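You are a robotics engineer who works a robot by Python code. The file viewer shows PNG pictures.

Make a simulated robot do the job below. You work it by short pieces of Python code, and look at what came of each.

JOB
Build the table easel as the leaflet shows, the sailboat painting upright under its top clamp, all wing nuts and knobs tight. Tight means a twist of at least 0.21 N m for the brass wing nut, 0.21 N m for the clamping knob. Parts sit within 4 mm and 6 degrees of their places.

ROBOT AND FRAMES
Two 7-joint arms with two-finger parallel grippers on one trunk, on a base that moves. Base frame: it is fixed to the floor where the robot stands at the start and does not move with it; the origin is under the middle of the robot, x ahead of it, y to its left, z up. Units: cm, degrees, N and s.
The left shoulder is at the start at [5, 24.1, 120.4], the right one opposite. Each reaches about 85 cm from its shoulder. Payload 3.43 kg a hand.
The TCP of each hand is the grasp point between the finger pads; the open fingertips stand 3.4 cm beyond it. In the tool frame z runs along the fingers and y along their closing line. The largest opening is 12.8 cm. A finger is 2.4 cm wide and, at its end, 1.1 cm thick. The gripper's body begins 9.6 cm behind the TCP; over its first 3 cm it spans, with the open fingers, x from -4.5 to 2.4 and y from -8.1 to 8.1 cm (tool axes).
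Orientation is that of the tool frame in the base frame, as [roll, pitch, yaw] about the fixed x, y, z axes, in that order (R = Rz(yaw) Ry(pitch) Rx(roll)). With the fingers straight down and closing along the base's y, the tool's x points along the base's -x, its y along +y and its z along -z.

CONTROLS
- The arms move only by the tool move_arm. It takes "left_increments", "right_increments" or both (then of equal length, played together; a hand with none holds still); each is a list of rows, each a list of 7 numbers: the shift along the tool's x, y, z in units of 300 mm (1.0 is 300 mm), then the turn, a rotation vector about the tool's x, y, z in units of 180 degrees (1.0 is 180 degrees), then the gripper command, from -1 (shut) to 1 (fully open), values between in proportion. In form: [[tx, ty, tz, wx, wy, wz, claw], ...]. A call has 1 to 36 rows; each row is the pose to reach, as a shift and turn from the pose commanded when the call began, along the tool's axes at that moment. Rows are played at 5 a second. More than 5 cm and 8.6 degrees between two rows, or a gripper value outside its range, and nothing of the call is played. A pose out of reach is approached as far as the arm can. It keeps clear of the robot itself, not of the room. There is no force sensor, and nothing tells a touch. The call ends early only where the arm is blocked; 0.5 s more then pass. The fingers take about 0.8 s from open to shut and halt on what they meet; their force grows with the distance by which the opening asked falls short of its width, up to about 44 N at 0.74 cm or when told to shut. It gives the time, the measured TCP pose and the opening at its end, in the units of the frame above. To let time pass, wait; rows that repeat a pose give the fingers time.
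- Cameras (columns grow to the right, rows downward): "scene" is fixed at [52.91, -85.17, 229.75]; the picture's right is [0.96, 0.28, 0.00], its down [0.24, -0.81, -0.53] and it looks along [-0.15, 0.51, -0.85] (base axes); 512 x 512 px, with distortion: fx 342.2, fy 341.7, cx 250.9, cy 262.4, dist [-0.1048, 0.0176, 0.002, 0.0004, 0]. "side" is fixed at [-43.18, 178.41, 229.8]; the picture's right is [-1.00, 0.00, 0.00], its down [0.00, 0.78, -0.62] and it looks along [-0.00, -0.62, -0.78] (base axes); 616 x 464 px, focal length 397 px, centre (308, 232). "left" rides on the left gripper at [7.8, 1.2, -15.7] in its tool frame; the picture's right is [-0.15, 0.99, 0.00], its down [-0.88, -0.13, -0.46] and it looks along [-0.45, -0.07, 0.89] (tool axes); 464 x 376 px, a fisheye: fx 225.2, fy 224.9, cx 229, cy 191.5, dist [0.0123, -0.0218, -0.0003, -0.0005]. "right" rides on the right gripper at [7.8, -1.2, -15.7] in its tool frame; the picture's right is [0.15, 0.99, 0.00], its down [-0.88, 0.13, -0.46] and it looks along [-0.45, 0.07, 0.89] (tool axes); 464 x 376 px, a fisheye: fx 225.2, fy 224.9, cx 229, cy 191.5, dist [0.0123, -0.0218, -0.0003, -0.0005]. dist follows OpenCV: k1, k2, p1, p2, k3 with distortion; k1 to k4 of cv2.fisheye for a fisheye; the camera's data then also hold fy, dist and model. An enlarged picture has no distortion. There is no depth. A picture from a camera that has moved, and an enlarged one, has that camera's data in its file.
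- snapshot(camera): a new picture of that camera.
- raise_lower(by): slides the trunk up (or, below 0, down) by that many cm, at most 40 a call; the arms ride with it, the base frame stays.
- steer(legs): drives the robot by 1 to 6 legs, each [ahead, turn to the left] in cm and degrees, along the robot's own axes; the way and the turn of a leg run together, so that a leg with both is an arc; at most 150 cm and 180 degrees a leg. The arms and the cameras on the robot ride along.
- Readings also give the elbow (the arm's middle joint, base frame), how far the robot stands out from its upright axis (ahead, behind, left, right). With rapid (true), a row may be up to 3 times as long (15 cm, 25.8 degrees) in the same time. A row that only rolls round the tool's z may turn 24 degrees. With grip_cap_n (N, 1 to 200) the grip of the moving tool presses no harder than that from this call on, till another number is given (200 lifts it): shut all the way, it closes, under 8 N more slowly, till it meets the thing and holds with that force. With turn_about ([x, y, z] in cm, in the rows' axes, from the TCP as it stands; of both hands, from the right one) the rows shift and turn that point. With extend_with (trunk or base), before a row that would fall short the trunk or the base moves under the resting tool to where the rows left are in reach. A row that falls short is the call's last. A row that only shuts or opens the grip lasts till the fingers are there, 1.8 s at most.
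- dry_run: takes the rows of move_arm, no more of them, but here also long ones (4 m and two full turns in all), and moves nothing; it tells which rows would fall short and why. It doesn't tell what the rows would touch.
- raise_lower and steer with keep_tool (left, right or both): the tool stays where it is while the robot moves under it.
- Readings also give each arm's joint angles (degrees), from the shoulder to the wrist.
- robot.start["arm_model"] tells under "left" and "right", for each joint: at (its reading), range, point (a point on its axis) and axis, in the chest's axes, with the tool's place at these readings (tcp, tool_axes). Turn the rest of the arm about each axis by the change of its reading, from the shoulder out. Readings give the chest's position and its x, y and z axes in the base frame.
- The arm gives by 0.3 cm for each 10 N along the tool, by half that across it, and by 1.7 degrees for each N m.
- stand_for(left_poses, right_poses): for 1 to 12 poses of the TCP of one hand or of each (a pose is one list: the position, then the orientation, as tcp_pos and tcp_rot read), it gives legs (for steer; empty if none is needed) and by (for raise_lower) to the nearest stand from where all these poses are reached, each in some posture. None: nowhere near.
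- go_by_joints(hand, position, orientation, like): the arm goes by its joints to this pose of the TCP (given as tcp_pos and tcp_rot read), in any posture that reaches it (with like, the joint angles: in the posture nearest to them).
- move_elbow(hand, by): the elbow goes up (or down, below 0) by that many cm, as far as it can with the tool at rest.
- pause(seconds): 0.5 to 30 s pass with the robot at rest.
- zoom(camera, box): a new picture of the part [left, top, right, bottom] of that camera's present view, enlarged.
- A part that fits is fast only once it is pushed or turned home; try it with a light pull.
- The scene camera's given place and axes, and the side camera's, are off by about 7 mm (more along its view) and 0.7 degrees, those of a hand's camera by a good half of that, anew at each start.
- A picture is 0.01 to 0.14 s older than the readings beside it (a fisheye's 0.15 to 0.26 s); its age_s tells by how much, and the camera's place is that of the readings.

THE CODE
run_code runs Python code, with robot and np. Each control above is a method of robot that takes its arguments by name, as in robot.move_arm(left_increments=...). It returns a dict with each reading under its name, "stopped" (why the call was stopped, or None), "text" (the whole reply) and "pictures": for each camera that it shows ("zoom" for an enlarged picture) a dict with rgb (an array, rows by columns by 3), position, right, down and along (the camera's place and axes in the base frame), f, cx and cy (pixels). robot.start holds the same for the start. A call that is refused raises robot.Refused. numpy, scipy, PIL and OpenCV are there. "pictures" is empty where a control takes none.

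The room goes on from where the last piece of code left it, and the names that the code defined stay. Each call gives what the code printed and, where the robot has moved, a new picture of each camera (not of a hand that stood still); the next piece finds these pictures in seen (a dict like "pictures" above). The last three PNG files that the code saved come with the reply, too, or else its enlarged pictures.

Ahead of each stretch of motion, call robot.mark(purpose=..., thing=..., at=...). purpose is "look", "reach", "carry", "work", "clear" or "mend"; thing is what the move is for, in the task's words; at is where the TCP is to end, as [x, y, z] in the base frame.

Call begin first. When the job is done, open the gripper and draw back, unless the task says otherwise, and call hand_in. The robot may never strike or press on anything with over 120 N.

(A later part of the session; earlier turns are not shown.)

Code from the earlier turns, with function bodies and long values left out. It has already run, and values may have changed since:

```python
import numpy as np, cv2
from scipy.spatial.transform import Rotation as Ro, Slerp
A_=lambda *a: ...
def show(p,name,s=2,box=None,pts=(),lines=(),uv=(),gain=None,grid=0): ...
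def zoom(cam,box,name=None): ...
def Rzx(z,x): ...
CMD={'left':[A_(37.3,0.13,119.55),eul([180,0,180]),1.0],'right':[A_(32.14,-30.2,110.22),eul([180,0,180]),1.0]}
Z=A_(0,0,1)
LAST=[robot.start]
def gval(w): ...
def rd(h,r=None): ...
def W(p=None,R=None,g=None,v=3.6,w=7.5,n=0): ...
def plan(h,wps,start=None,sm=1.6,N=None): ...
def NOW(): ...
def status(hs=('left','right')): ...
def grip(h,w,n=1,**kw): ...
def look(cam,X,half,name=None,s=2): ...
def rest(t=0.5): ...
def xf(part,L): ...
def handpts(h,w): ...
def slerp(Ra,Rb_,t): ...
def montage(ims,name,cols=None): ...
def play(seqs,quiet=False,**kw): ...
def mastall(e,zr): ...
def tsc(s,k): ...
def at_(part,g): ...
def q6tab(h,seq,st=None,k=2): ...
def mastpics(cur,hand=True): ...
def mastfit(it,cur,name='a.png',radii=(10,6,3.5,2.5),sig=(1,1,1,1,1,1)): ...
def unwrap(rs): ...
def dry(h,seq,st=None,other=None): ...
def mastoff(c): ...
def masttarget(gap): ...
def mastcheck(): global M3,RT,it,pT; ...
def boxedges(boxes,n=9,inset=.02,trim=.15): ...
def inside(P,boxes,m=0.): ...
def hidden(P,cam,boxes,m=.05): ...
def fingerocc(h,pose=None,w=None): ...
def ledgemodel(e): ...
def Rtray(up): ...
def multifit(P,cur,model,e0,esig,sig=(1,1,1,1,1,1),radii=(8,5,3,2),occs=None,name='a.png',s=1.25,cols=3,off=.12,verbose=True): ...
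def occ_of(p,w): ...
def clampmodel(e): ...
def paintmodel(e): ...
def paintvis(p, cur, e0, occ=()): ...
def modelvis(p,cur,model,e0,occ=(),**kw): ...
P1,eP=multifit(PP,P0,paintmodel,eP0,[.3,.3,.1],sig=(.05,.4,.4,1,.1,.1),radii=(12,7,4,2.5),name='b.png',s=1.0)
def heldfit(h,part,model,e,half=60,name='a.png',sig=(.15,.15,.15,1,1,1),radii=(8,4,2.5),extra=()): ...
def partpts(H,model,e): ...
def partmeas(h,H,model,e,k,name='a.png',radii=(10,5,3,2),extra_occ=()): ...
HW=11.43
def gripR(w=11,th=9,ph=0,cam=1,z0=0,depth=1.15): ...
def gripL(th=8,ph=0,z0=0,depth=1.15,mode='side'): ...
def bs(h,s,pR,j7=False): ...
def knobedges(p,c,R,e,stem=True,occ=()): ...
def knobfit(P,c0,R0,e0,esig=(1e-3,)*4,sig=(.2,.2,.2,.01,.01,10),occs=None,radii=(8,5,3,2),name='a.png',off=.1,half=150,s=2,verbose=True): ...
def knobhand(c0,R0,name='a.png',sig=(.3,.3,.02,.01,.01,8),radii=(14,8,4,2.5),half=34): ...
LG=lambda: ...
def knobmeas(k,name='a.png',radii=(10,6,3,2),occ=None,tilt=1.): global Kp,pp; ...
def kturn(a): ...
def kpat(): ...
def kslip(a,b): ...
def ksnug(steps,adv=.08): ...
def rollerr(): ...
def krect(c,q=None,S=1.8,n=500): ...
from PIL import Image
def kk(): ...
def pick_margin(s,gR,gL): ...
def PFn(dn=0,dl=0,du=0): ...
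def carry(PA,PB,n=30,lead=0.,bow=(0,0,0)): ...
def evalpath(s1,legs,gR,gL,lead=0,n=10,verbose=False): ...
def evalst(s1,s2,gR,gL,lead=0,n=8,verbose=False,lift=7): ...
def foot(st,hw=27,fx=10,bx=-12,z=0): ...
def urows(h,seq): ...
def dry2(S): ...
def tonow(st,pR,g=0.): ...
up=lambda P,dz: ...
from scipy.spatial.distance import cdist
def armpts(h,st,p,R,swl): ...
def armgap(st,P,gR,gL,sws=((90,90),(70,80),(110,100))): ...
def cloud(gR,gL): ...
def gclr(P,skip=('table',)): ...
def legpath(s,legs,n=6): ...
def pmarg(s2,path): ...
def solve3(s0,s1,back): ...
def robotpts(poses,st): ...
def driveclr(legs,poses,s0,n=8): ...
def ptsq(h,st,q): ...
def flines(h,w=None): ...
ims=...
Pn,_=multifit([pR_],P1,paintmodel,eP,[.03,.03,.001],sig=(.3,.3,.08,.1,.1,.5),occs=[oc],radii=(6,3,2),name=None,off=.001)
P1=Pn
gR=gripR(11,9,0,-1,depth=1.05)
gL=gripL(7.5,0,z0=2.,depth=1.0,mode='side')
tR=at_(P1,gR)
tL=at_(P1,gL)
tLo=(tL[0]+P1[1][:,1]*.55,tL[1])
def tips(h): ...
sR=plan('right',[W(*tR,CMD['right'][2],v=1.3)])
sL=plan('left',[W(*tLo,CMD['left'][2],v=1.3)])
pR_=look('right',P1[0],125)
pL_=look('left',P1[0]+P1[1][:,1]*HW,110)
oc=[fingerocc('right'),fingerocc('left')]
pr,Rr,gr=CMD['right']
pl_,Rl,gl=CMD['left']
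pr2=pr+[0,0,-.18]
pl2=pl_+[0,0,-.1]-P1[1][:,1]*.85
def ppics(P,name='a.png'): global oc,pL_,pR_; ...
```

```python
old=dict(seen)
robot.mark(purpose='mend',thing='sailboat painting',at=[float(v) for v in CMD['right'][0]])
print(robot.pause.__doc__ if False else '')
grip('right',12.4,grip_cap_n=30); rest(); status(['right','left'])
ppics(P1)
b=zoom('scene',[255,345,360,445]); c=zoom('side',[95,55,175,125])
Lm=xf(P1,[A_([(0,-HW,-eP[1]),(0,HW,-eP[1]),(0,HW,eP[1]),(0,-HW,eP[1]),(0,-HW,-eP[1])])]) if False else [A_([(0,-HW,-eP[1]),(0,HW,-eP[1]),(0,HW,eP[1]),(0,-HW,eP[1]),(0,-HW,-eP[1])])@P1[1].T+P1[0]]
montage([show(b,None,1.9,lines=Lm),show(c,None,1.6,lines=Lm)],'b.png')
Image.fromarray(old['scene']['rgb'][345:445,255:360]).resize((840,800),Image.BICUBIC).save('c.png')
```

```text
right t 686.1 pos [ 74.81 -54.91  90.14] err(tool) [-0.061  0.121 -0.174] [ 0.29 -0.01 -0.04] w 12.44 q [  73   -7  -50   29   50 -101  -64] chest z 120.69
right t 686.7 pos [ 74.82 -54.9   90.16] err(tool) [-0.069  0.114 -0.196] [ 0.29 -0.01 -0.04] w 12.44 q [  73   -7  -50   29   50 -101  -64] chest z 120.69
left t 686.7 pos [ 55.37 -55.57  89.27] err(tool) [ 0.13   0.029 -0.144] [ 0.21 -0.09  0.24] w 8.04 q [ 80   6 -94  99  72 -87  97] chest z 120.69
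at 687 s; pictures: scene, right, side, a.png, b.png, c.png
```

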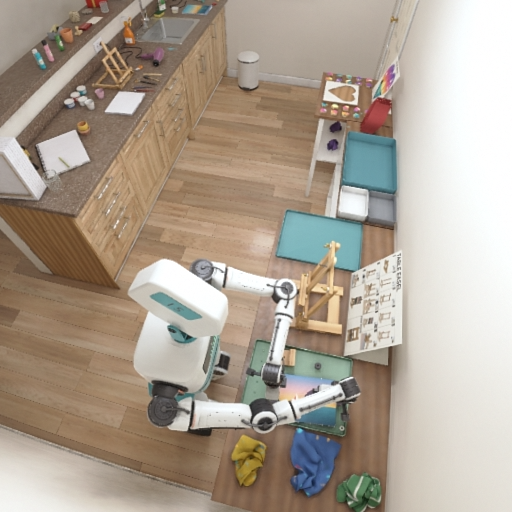

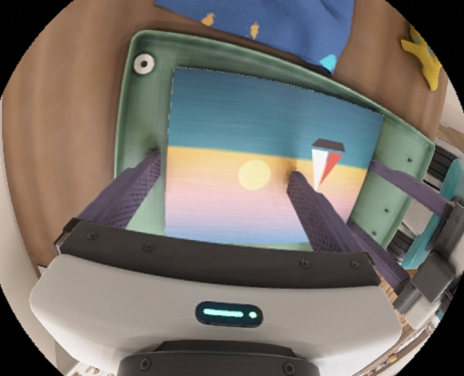

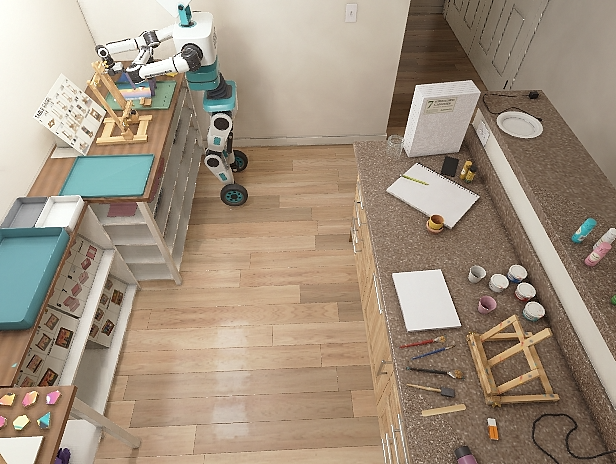

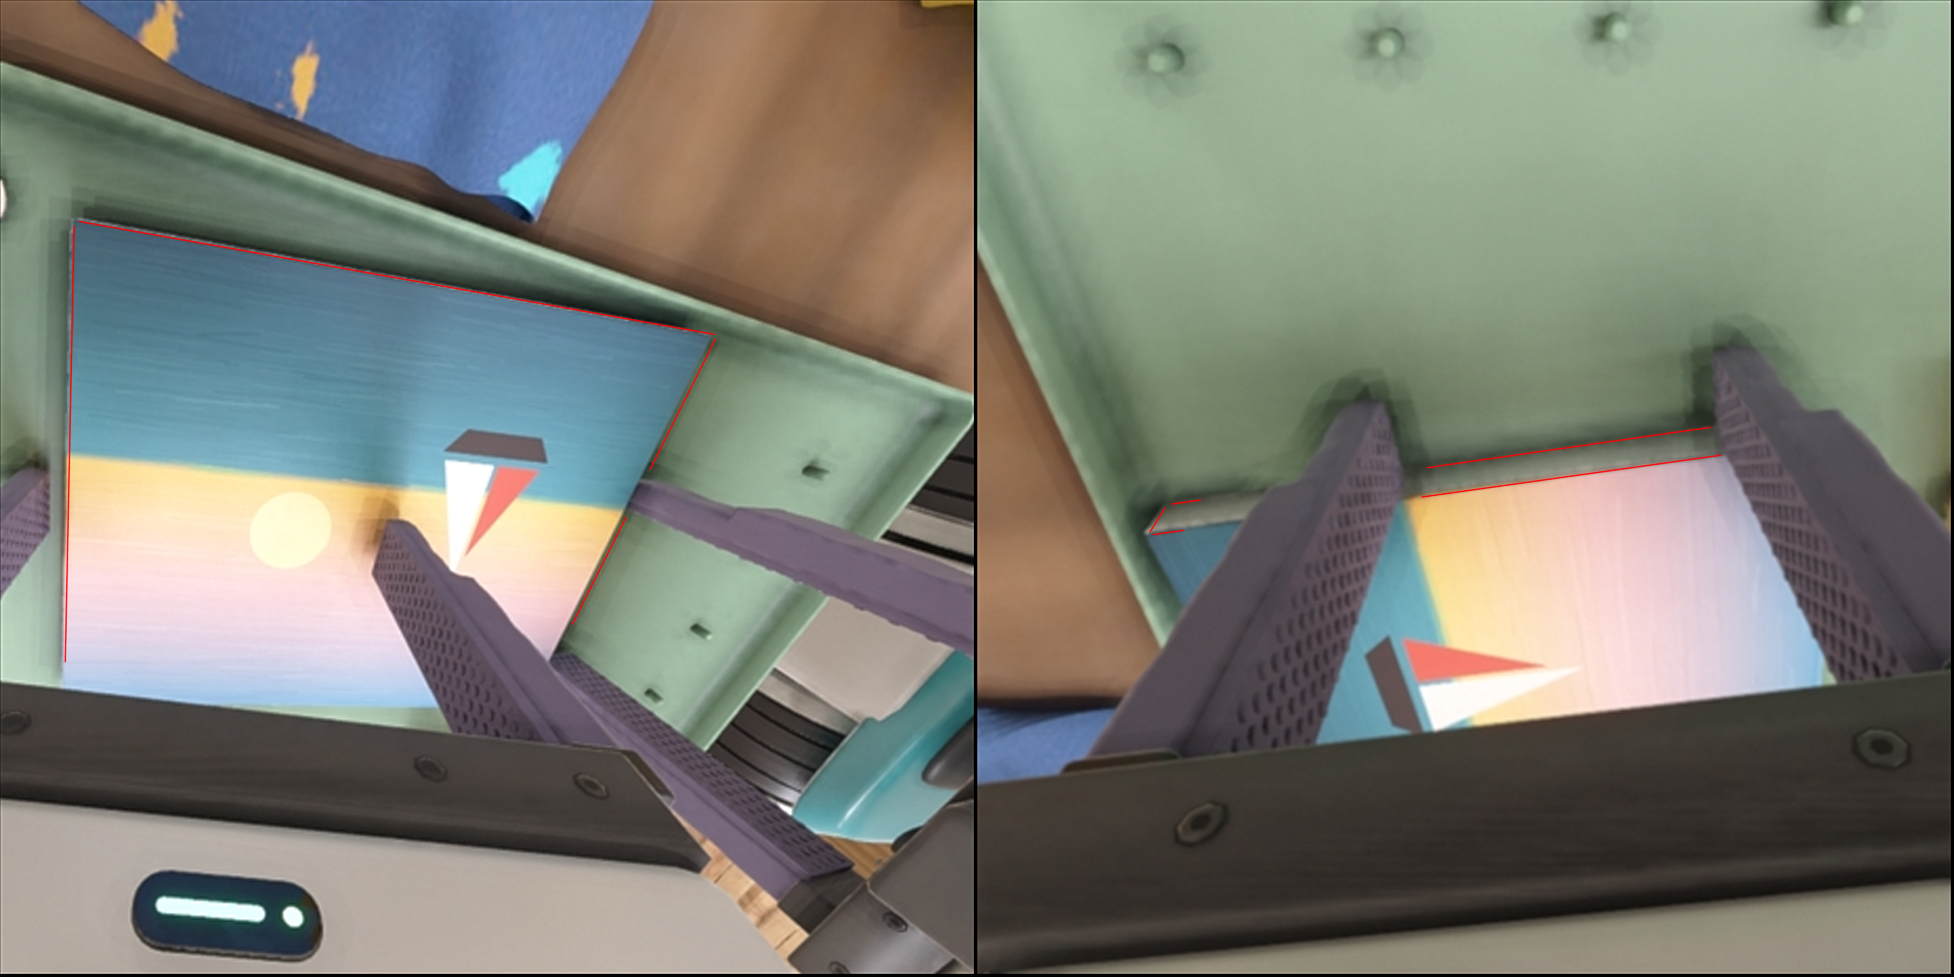

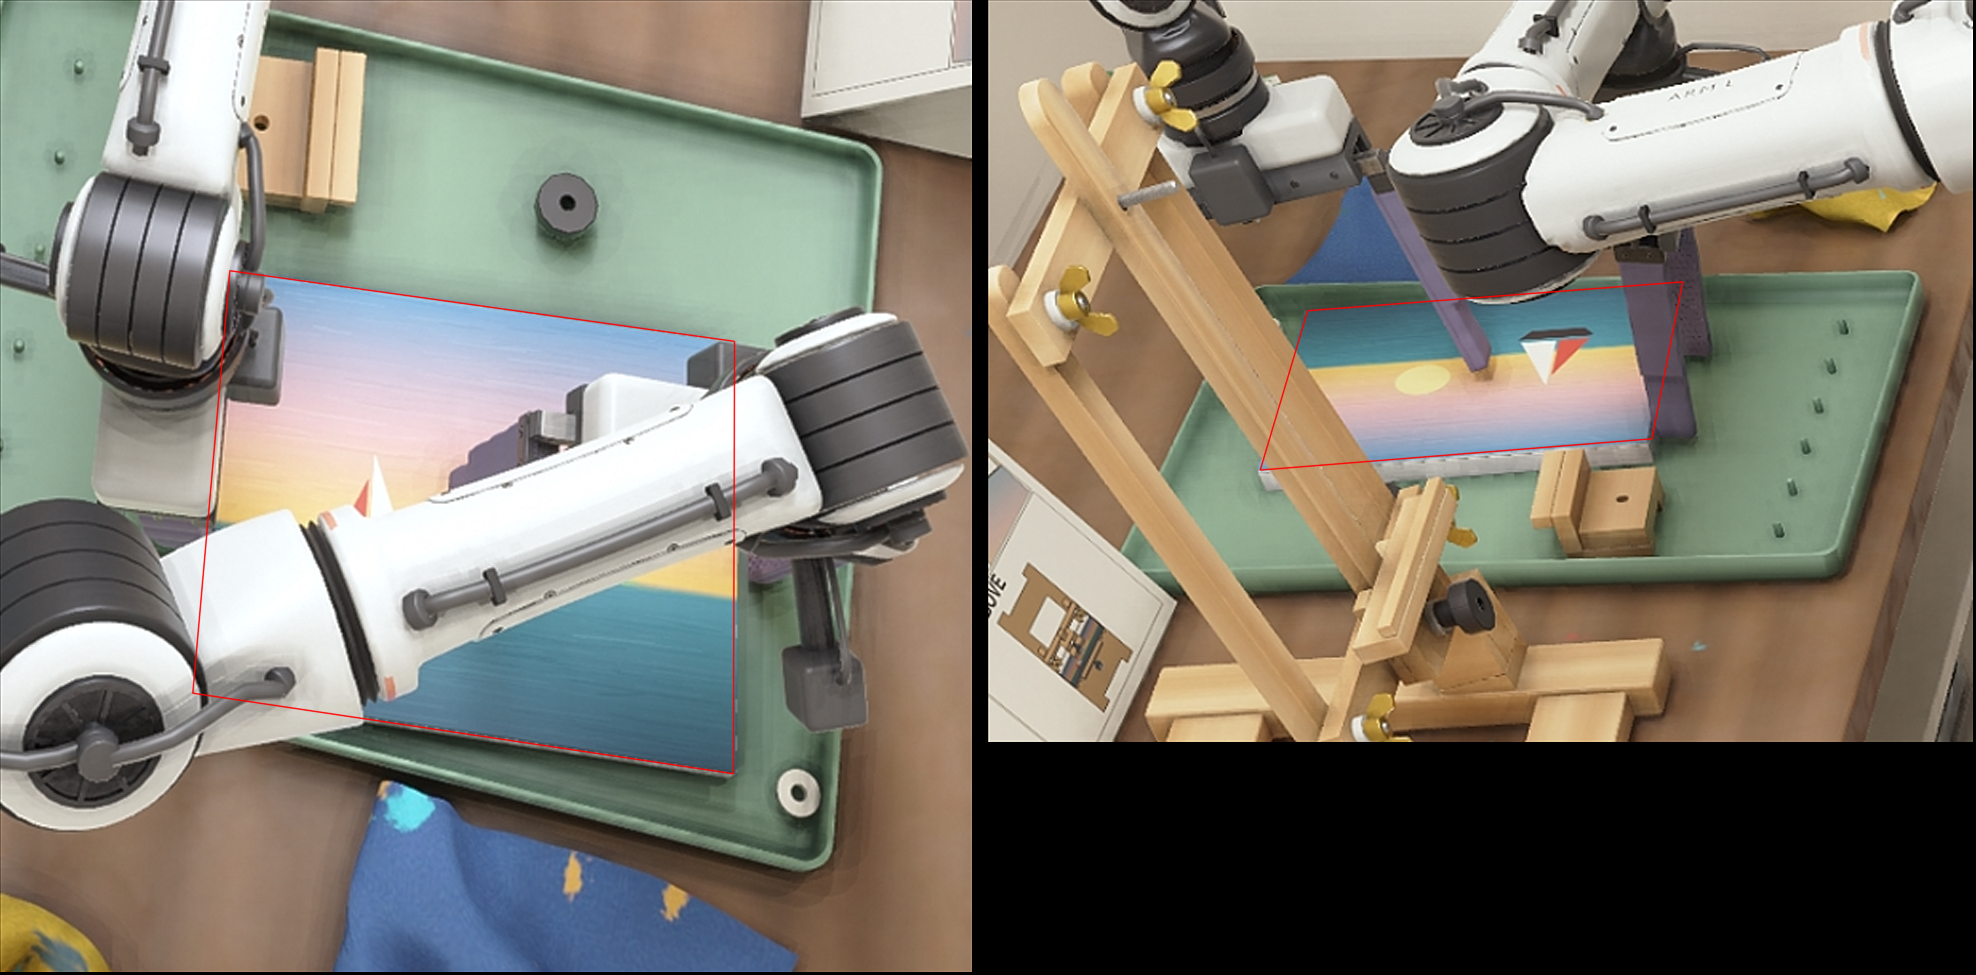

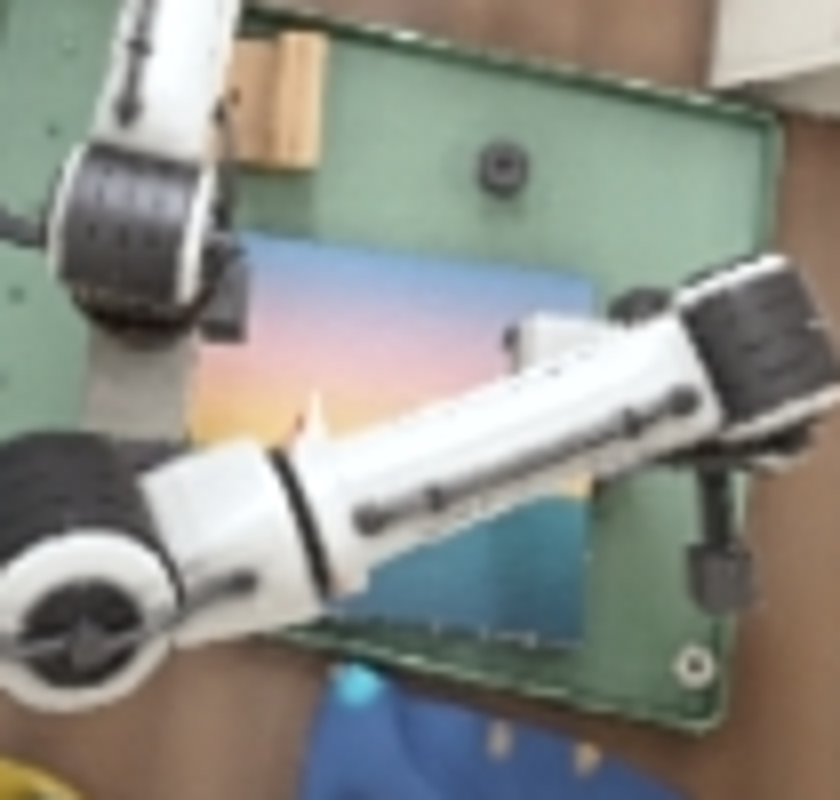

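```python
print(tips('right')[[0,4,5,6]]); print(tips('left')[[0,1,4,5]])
pr,Rr,gr=CMD['right']; pl_,Rl,gl=CMD['left']; ey=P1[1][:,1]; g11=gval(11)
pr2=pr+ey*.9+[0,0,-.12]; pl2=pl_-ey*.8+[0,0,-.05]
robot.mark(purpose='reach',thing='sailboat painting',at=[float(v) for v in pr2])
r=play({'right':[(pr+(pr2-pr)*t,Rr,g11) for t in (.25,.5,.75,1)],'left':[(pl_+(pl2-pl_)*t,Rl,gl) for t in (.25,.5,.75,1)]}); rest(); print(tips('right')[[0,4,5,6]]); print(tips('left')[[0,1,4,5]])
ppics(P1)
```

```text
[[ -0.78   0.21  -1.14]
 [  1.1  -12.08  -1.13]
 [  1.1  -12.08   1.27]
 [  1.27 -13.17  -1.13]]
[[ 1.3  13.63  6.04]
 [ 0.98 11.25  6.03]
 [ 1.28 13.67 -2.  ]
 [ 0.96 11.29 -2.01]]
right t 688.7 pos [ 74.29 -55.14  89.98] err(tool) [ 0.097 -0.234 -0.189] [0.99 0.17 0.09] w 11.06 q [  70   -4  -50   37   49 -103  -60] chest z 120.69
left t 688.7 pos [ 56.2  -55.44  89.22] err(tool) [ 0.09   0.046 -0.142] [0.09 0.51 0.04] w 8.04 q [ 80   6 -94  97  72 -87  95] chest z 120.69
[[ -0.44   0.1   -1.3 ]
 [  1.12 -10.85  -1.32]
 [  1.12 -10.86   1.08]
 [  1.27 -11.94  -1.32]]
[[ 1.33 12.78  6.07]
 [ 1.03 10.4   6.07]
 [ 1.33 12.8  -1.97]
 [ 1.03 10.42 -1.97]]
at 689 s; pictures: scene, right, left, side, a.png
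```

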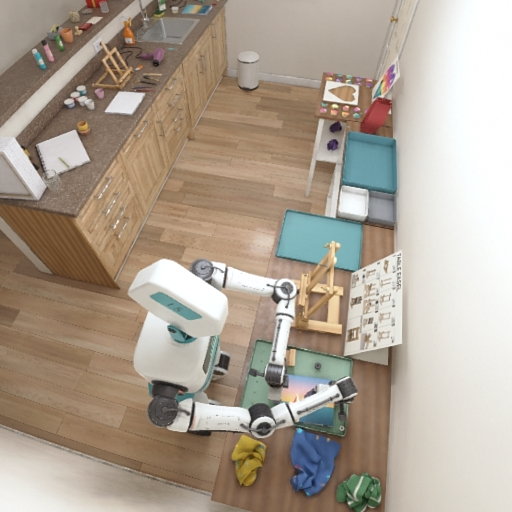

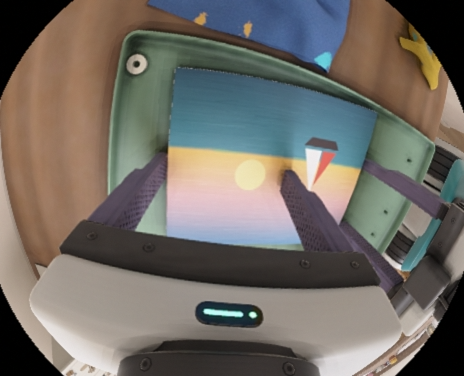

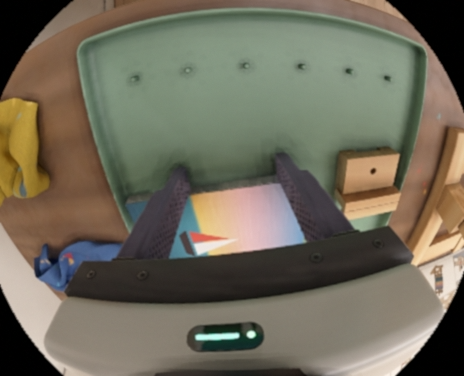

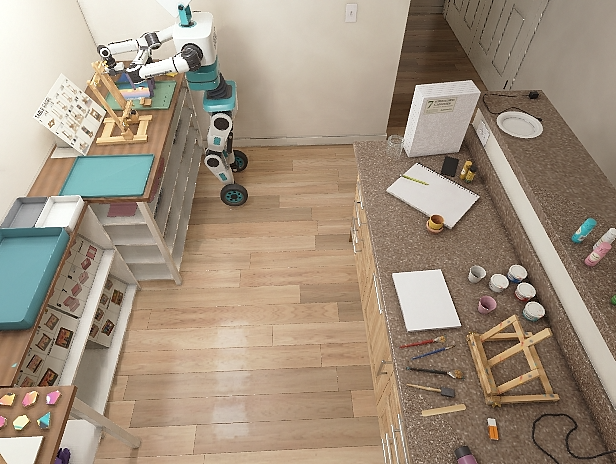

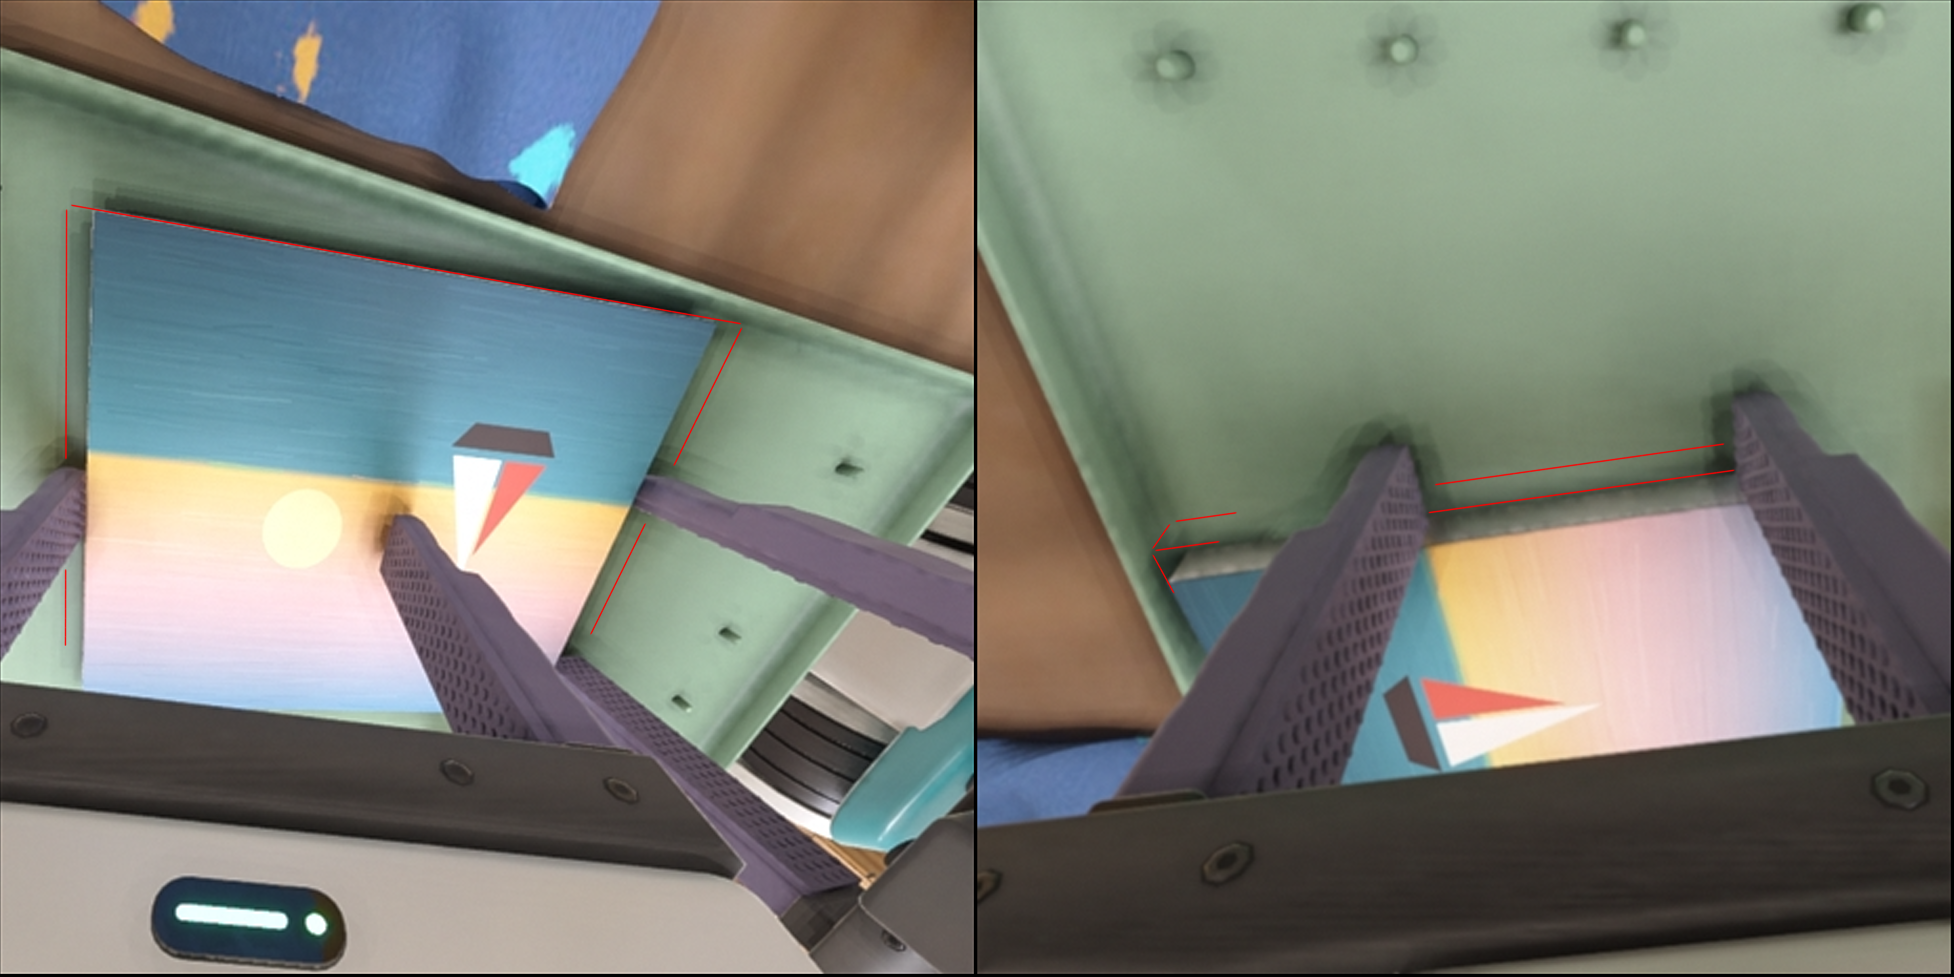

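```python
PH=(P1[0]-P1[1][:,1]*.22,P1[1].copy())
rel=lambda P,h:(P[1].T@(CMD[h][0]-P[0]),P[1].T@CMD[h][1])
GR,GL=rel(PH,'right'),rel(PH,'left')
def both(path,**kw):
    global PH
    r=play({'right':[(*at_(P,GR),CMD['right'][2]) for P in path],'left':[(*at_(P,GL),CMD['left'][2]) for P in path]},**kw); PH=path[-1]; return r
def plin(A,B,n,ease=True):
    ts=[(lambda t:t*t*(3-2*t)*.6+.4*t if ease else t)(i/n) for i in range(1,n+1)]
    return [(A[0]+(B[0]-A[0])*t,slerp(A[1],B[1],t)) for t in ts]
eS=A_(10.63,eP[1],eP[2])
def hpics(P,name='a.png',e=None):
    global pR_,pL_,oc
    e=eS if e is None else e
    pR_=look('right',P[0],125); pL_=look('left',P[0]+P[1][:,1]*HW,110); oc=[fingerocc('right'),fingerocc('left')]
    montage([show(p,None,2.1,lines=xf(P,modelvis(p,P,paintmodel,e,occ=oc)(e))) for p in (pR_,pL_)],name)
robot.mark(purpose='carry',thing='sailboat painting',at=[float(v) for v in CMD['right'][0]+[0,0,9]])
both(plin(PH,up(PH,2.2),4)); rest(); hpics(PH)
c=zoom('side',[95,55,175,125]); montage([show(c,None,2.2,lines=xf(PH,modelvis(c,PH,paintmodel,eS)(eS)))],'b.png')
```

```text
right t 690.5 pos [ 73.98 -55.08  92.15] err(tool) [-0.004  0.056 -0.111] [0.39 0.07 0.07] w 11.02 q [  72   -4  -49   38   50 -106  -59] chest z 120.72
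left t 690.5 pos [ 56.3  -55.49  91.36] err(tool) [ 0.006 -0.018 -0.071] [-0.03  0.21 -0.06] w 8.04 q [ 82   6 -93  98  75 -88  95] chest z 120.72
at 691 s; pictures: scene, right, left, side, a.png, b.png
```

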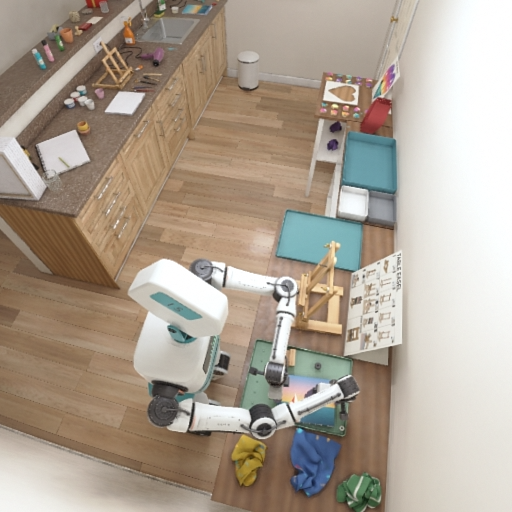

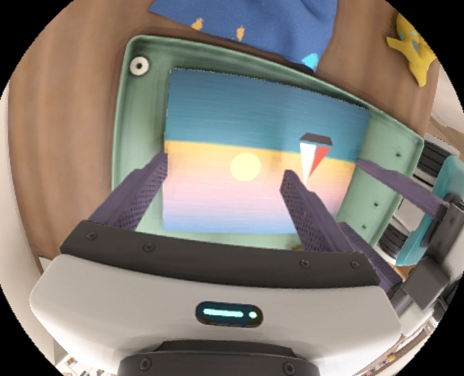

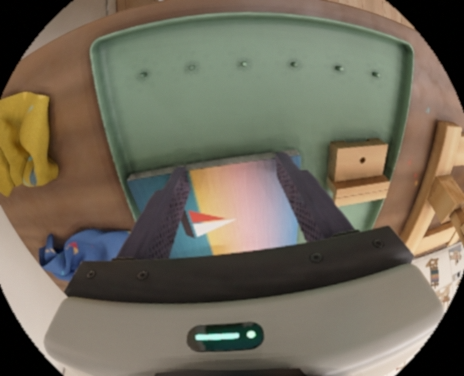

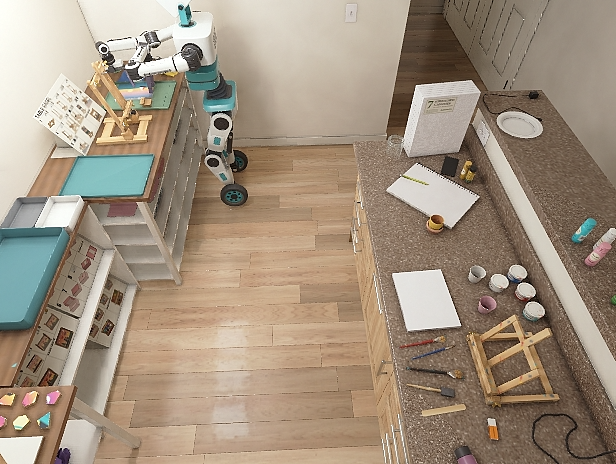

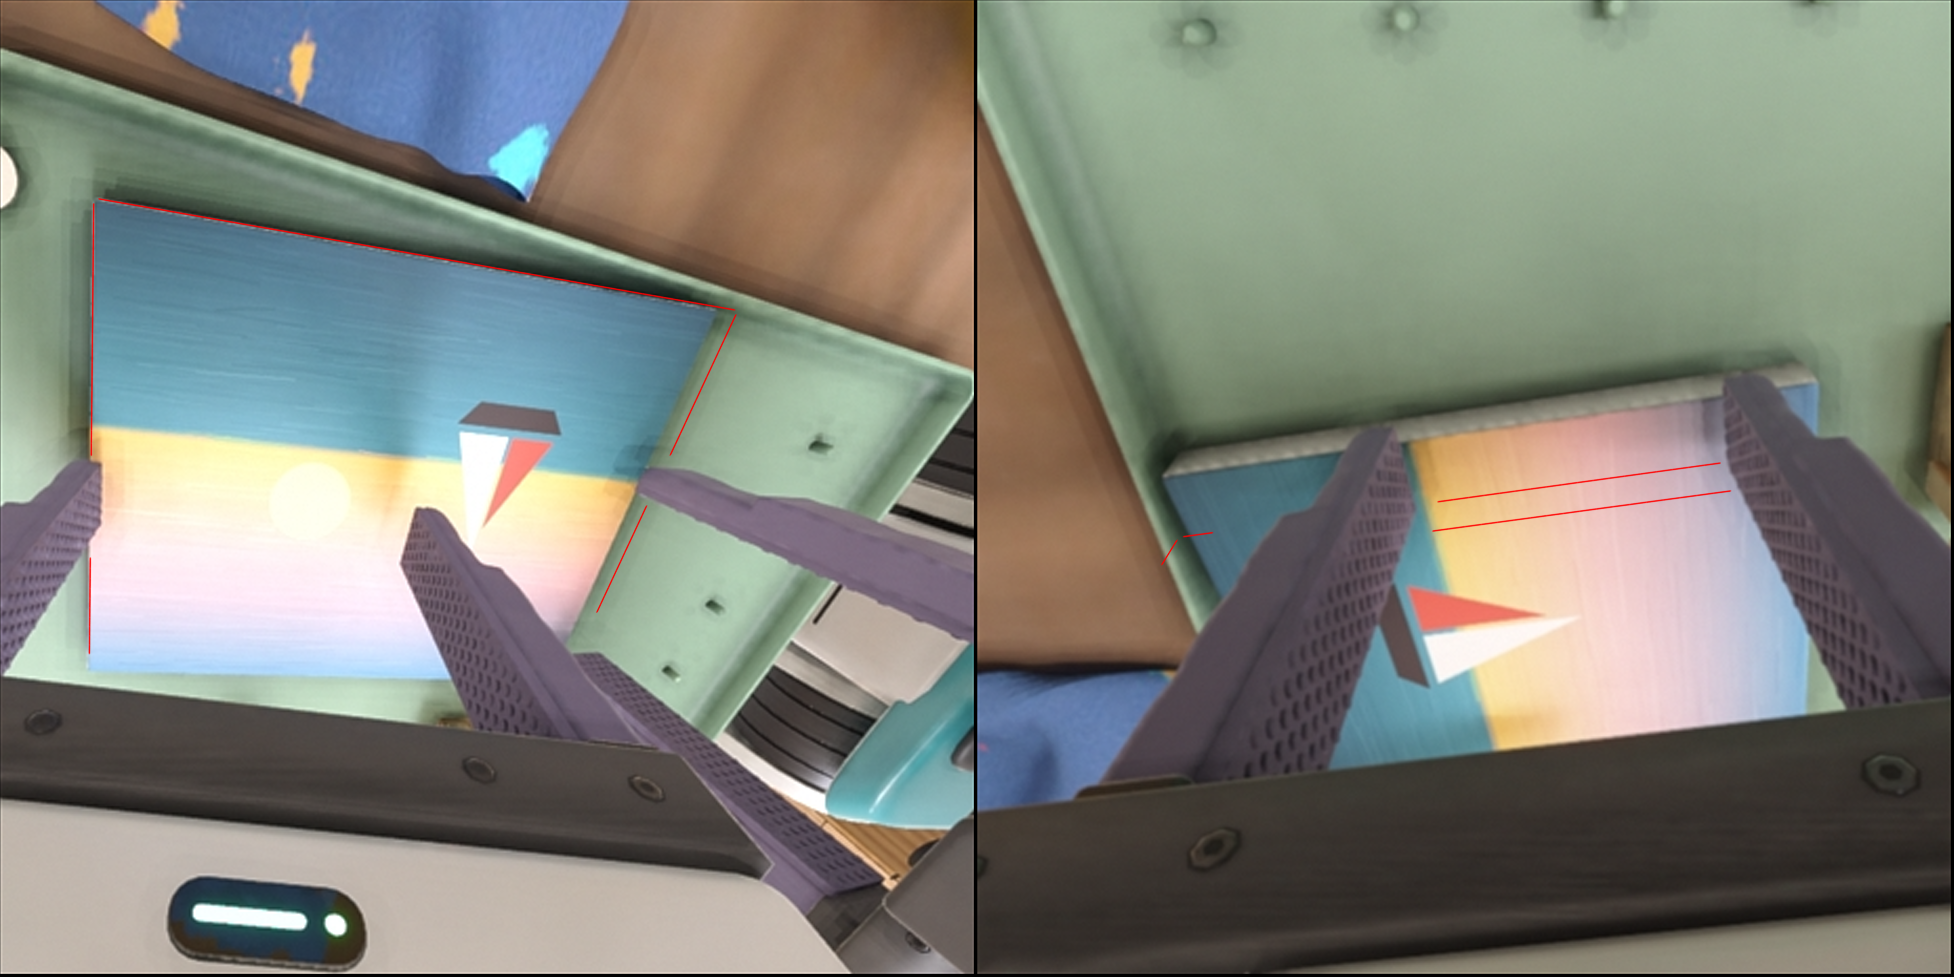

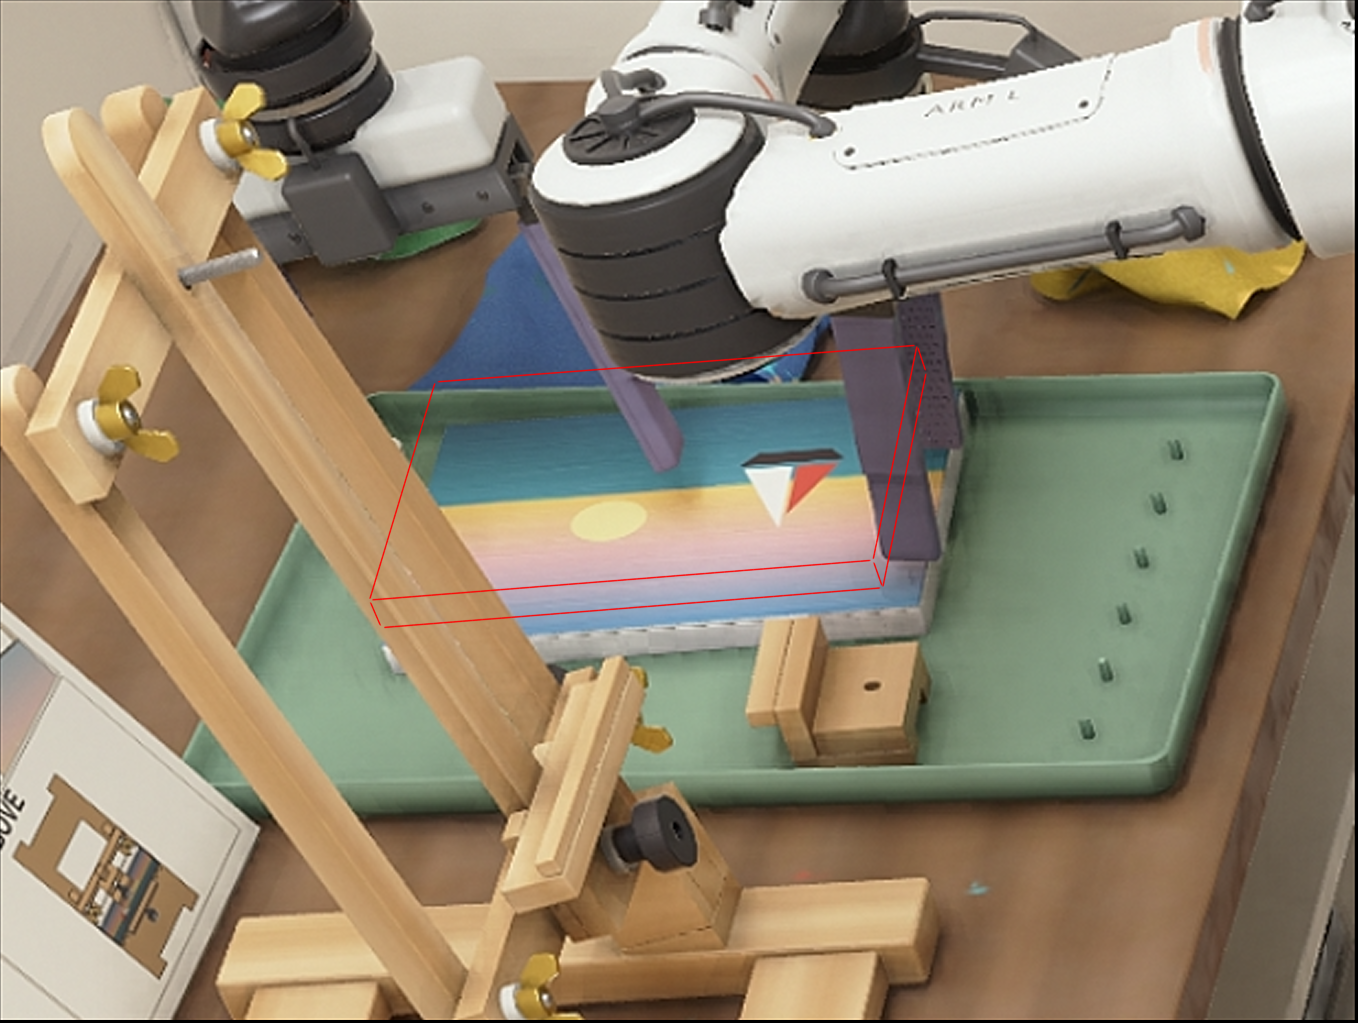

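```python
b=zoom('scene',[255,345,360,445]); pR_=look('right',P1[0],125); pL_=look('left',P1[0]+P1[1][:,1]*HW,110); oc=[fingerocc('right'),fingerocc('left')]
Pn,en=multifit([pR_,pL_],P1,paintmodel,eP,[.1,.1,.1],sig=(.05,.6,.6,1,.1,.1),occs=[oc,oc],radii=(14,8,4,2),name='a.png',off=.05,s=2,cols=2)
print(P1[1].T@(Pn[0]-P1[0]),np.degrees(Ro.from_matrix(P1[1].T@Pn[1]).as_rotvec()),en)
X=Pn[0]+Pn[1]@A_(.7,HW,0); q=look('left',X,45); q2=look('side',Pn[0]+Pn[1]@A_(.7,HW-3,eP[1]-2),14)
montage([show(q,None,2.1),show(q2,None,1.6)],'b.png')
```

```text
pose [-0.005  0.306 -0.078  0.138  0.033 -0.021] sizes [11.41  8.89  1.43] offsets [-0.    0.02  0.03  0.   -0.23 -0.16]
[-0.005  0.306 -0.078] [ 0.138  0.033 -0.021] [11.408  8.892  1.435]
at 691 s; pictures: a.png, b.png
```

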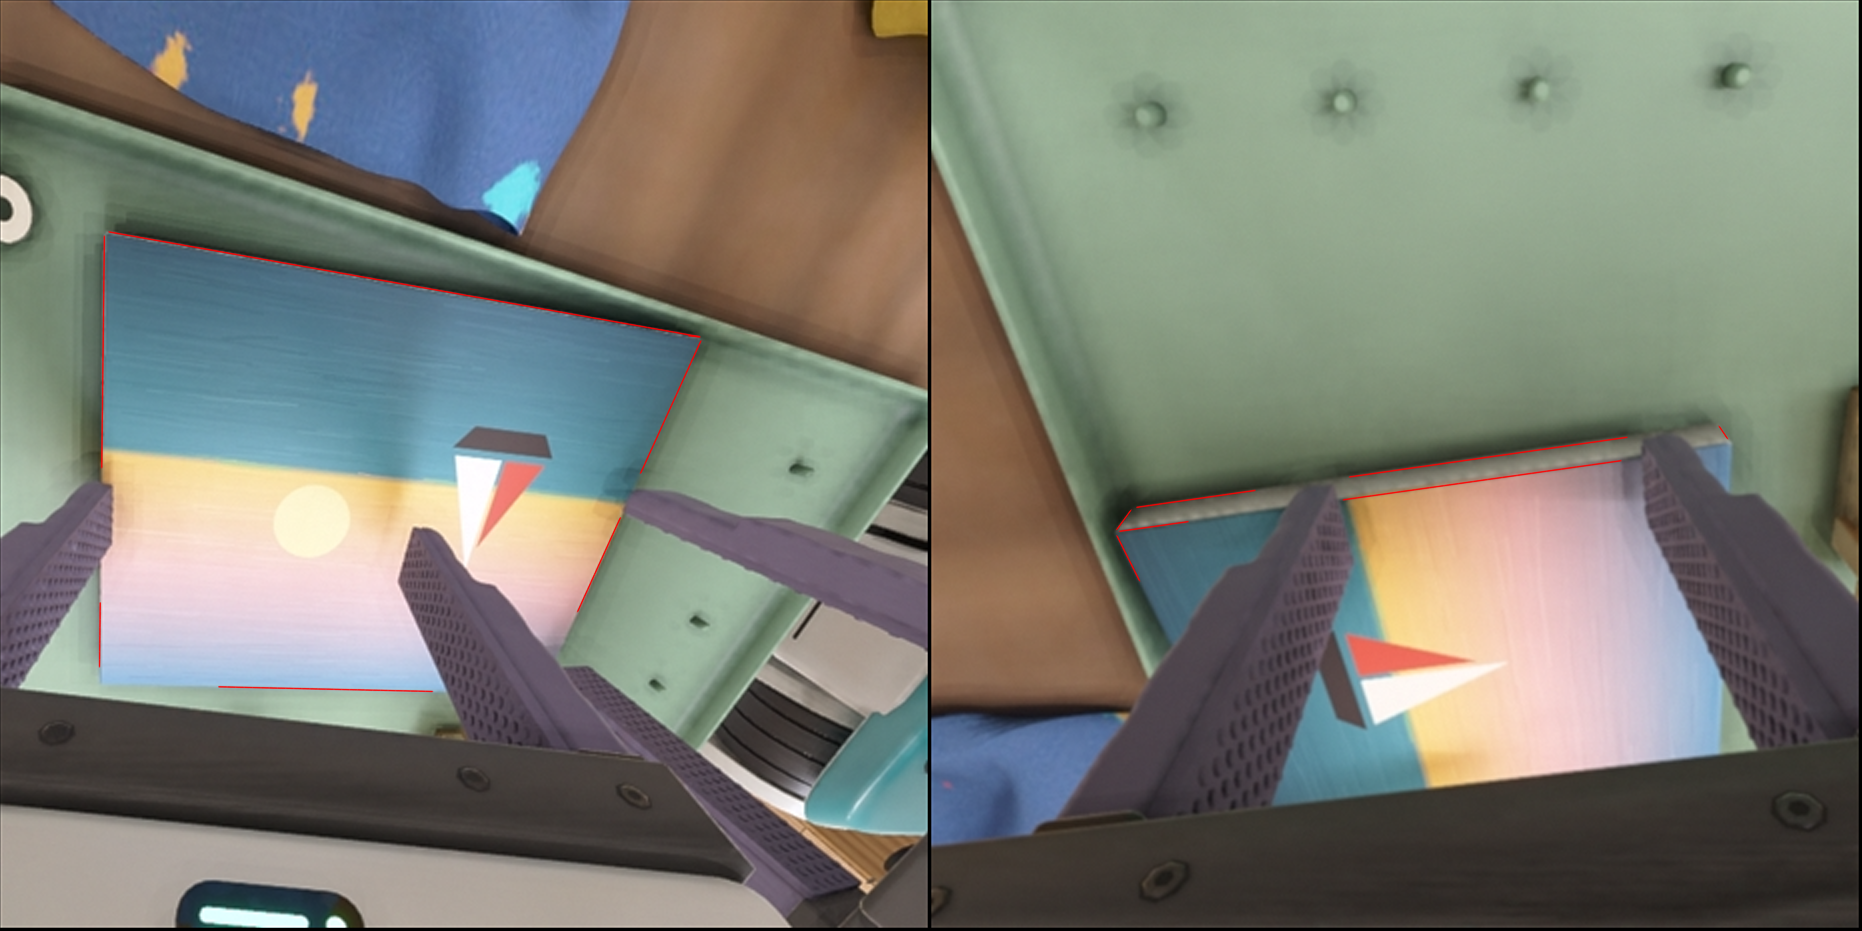

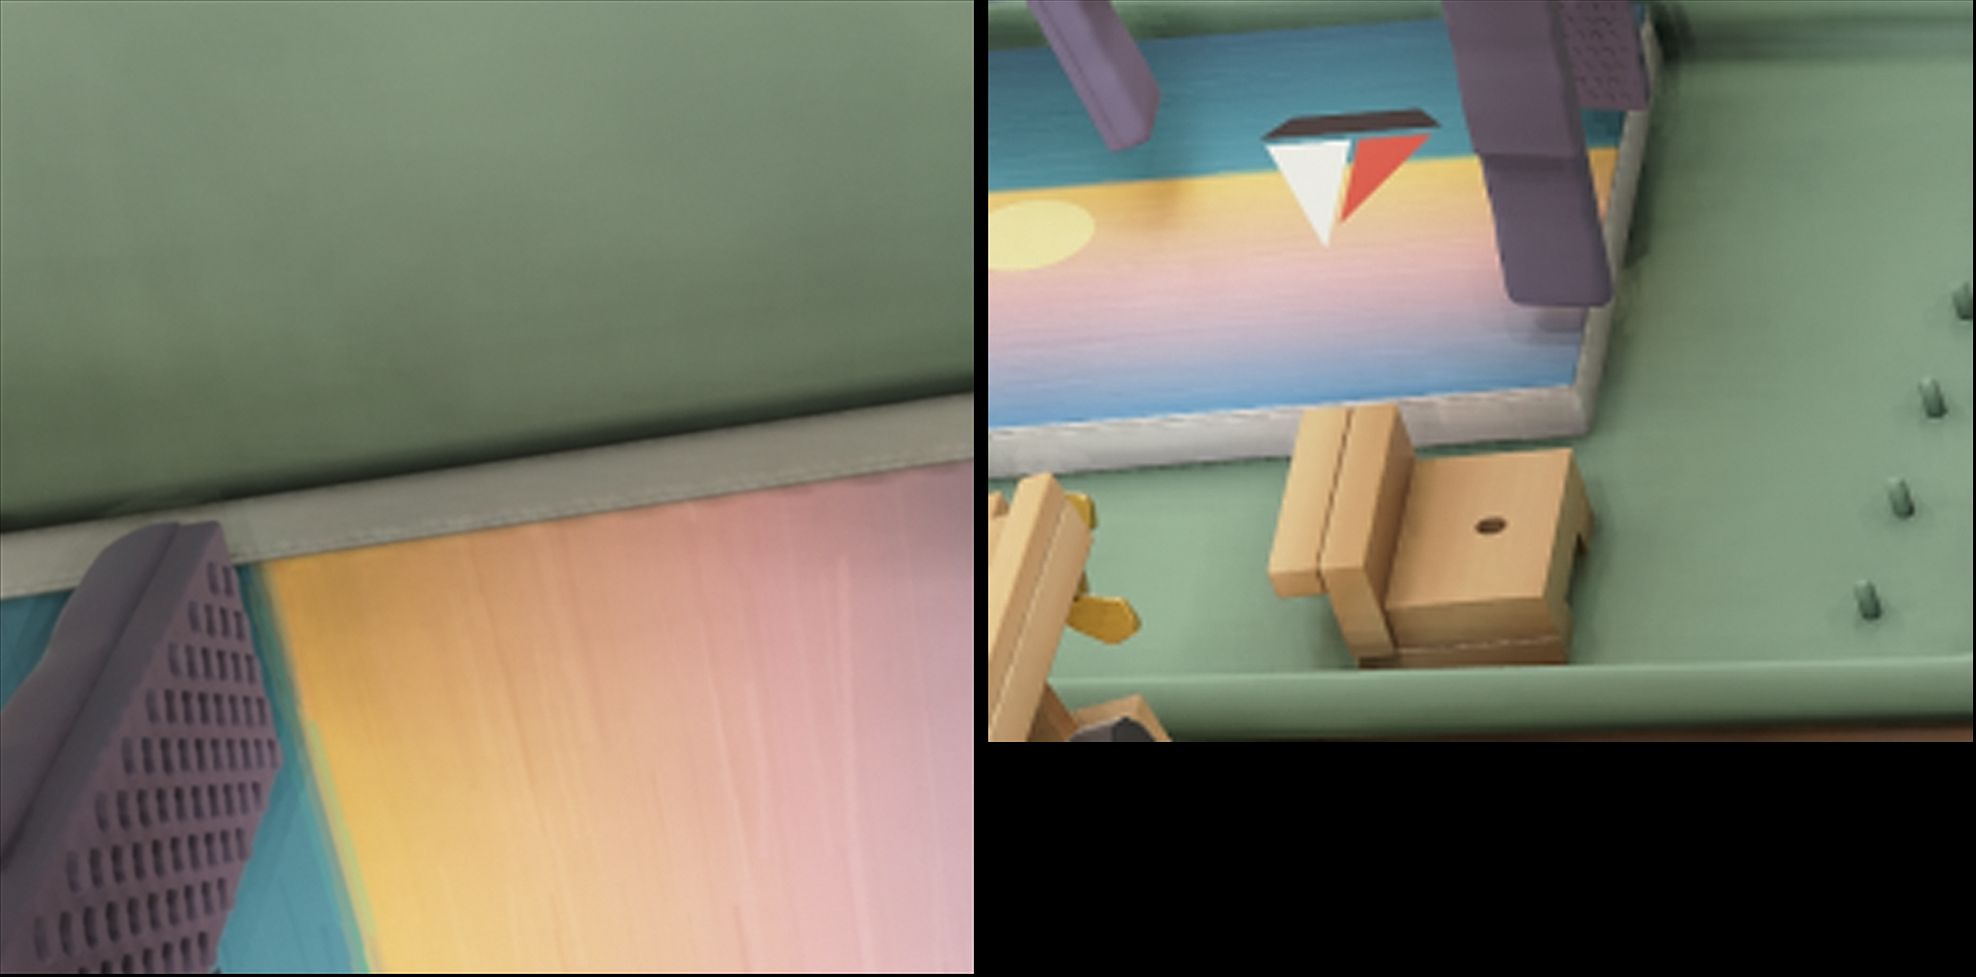

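```python
P1=Pn; eP=A_(11.41,8.89,1.44); s1=NOW()
def padgrip(side,y,w,th,cam,depth=1.15,z0=0.):
    """outer finger's pad tip at lateral y (side +1 left, -1 right)"""
    t=np.radians(th); z=A_(np.cos(t),-side*np.sin(t),0); n=A_(-np.sin(t),-side*np.cos(t),0)
    return A_(depth,side*y,z0)-3.4*z+n*w/2,Rzx(z,cam*Z)
def hgap(gR,wR,gL,wL):
    hr=np.vstack(list(handpts('right',wR).values()))@gR[1].T+gR[0]; hl=np.vstack(list(handpts('left',wL).values()))@gL[1].T+gL[0]; return cdist(hr,hl).min(),hl
gR=padgrip(-1,10.25,11,9,-1)
for th in (15,19,24,30):
    w=1.65/np.sin(np.radians(th))
    for cam in (1,-1):
        gL=padgrip(1,10.25,w,th,cam); hg,hl=hgap(gR,11,gL,w); o=[]
        for P in (P1,up(P1,9)):
            A=armpts('right',s1,*at_(P,gR),50); B=armpts('left',s1,*at_(P,gL),90)
            o+=[cdist(A[1],B[1]).min(),cdist(A[1],hl@P[1].T+P[0]).min()-5.5]
        print(th,round(w,1),cam,'hand gap %.1f'%hg,np.round(o,1),B[0].round(),[armpts('left',s,*at_(PFn(),gL),90)[0].round() for s in [(-8.8,-52.6,26,120.7),(-7,-45,22,120.7)]])
```

```text
15 6.4 1 hand gap 0.2 [11.  -1.  11.1 -1.3] [ 91.   2. -89.  94.  76. -92.   4.] [array([ 84.,  34., -90.,  65., 119.,  -8., 150.]), array([  83.,   42.,  -90.,   86.,   25.,  -15., -114.])]
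15 6.4 -1 hand gap 0.2 [11.  -2.6 11.1 -4.2] [  91.    2.  -89.   94.   76.  -92. -176.] [array([ 84.,  34., -90.,  65., 119.,  -8., -30.]), array([ 83.,  42., -90.,  86.,  25., -15.,  66.])]
19 5.1 1 hand gap 1.9 [12.2  0.1 12.1 -0.1] [ 90.   2. -89.  98.  72. -93.   8.] [array([ 84.,  33., -89.,  58., 150., -15., 119.]), array([  83.,   42.,  -90.,   83.,   52.,   -8., -142.])]
19 5.1 -1 hand gap 1.9 [12.2 -1.8 12.1 -3. ] [  90.    2.  -89.   98.   72.  -93. -172.] [array([ 84.,  33., -89.,  58., 150., -15., -61.]), array([ 83.,  42., -90.,  83.,  52.,  -8.,  38.])]
24 4.1 1 hand gap 3.3 [13.4  1.1 13.2  0.8] [ 90.   1. -90. 103.  66. -96.  13.] [array([ 83.,  30., -89.,  49., 162., -26., 106.]), array([ 82.,  42., -89.,  77., 129.,  -9., 141.])]
24 4.1 -1 hand gap 3.3 [13.4 -0.8 13.2 -2. ] [  90.    1.  -90.  103.   66.  -96. -167.] [array([ 83.,  30., -89.,  49., 162., -26., -74.]), array([ 82.,  42., -89.,  77., 129.,  -9., -39.])]
30 3.3 1 hand gap 4.4 [14.8  2.4 14.4  1.5] [ 89.  -0. -92. 107.  60. -99.  18.] [array([ 83.,  24., -89.,  33., 168., -42., 100.]), array([ 82.,  41., -89.,  69., 159., -19., 111.])]
30 3.3 -1 hand gap 4.4 [14.8  0.6 14.4 -1.2] [  89.   -0.  -92.  107.   60.  -99. -162.] [array([ 83.,  24., -89.,  33., 168., -42., -80.]), array([ 82.,  41., -89.,  69., 159., -19., -69.])]
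at 691 s; pictures: none, as the robot has not moved
```

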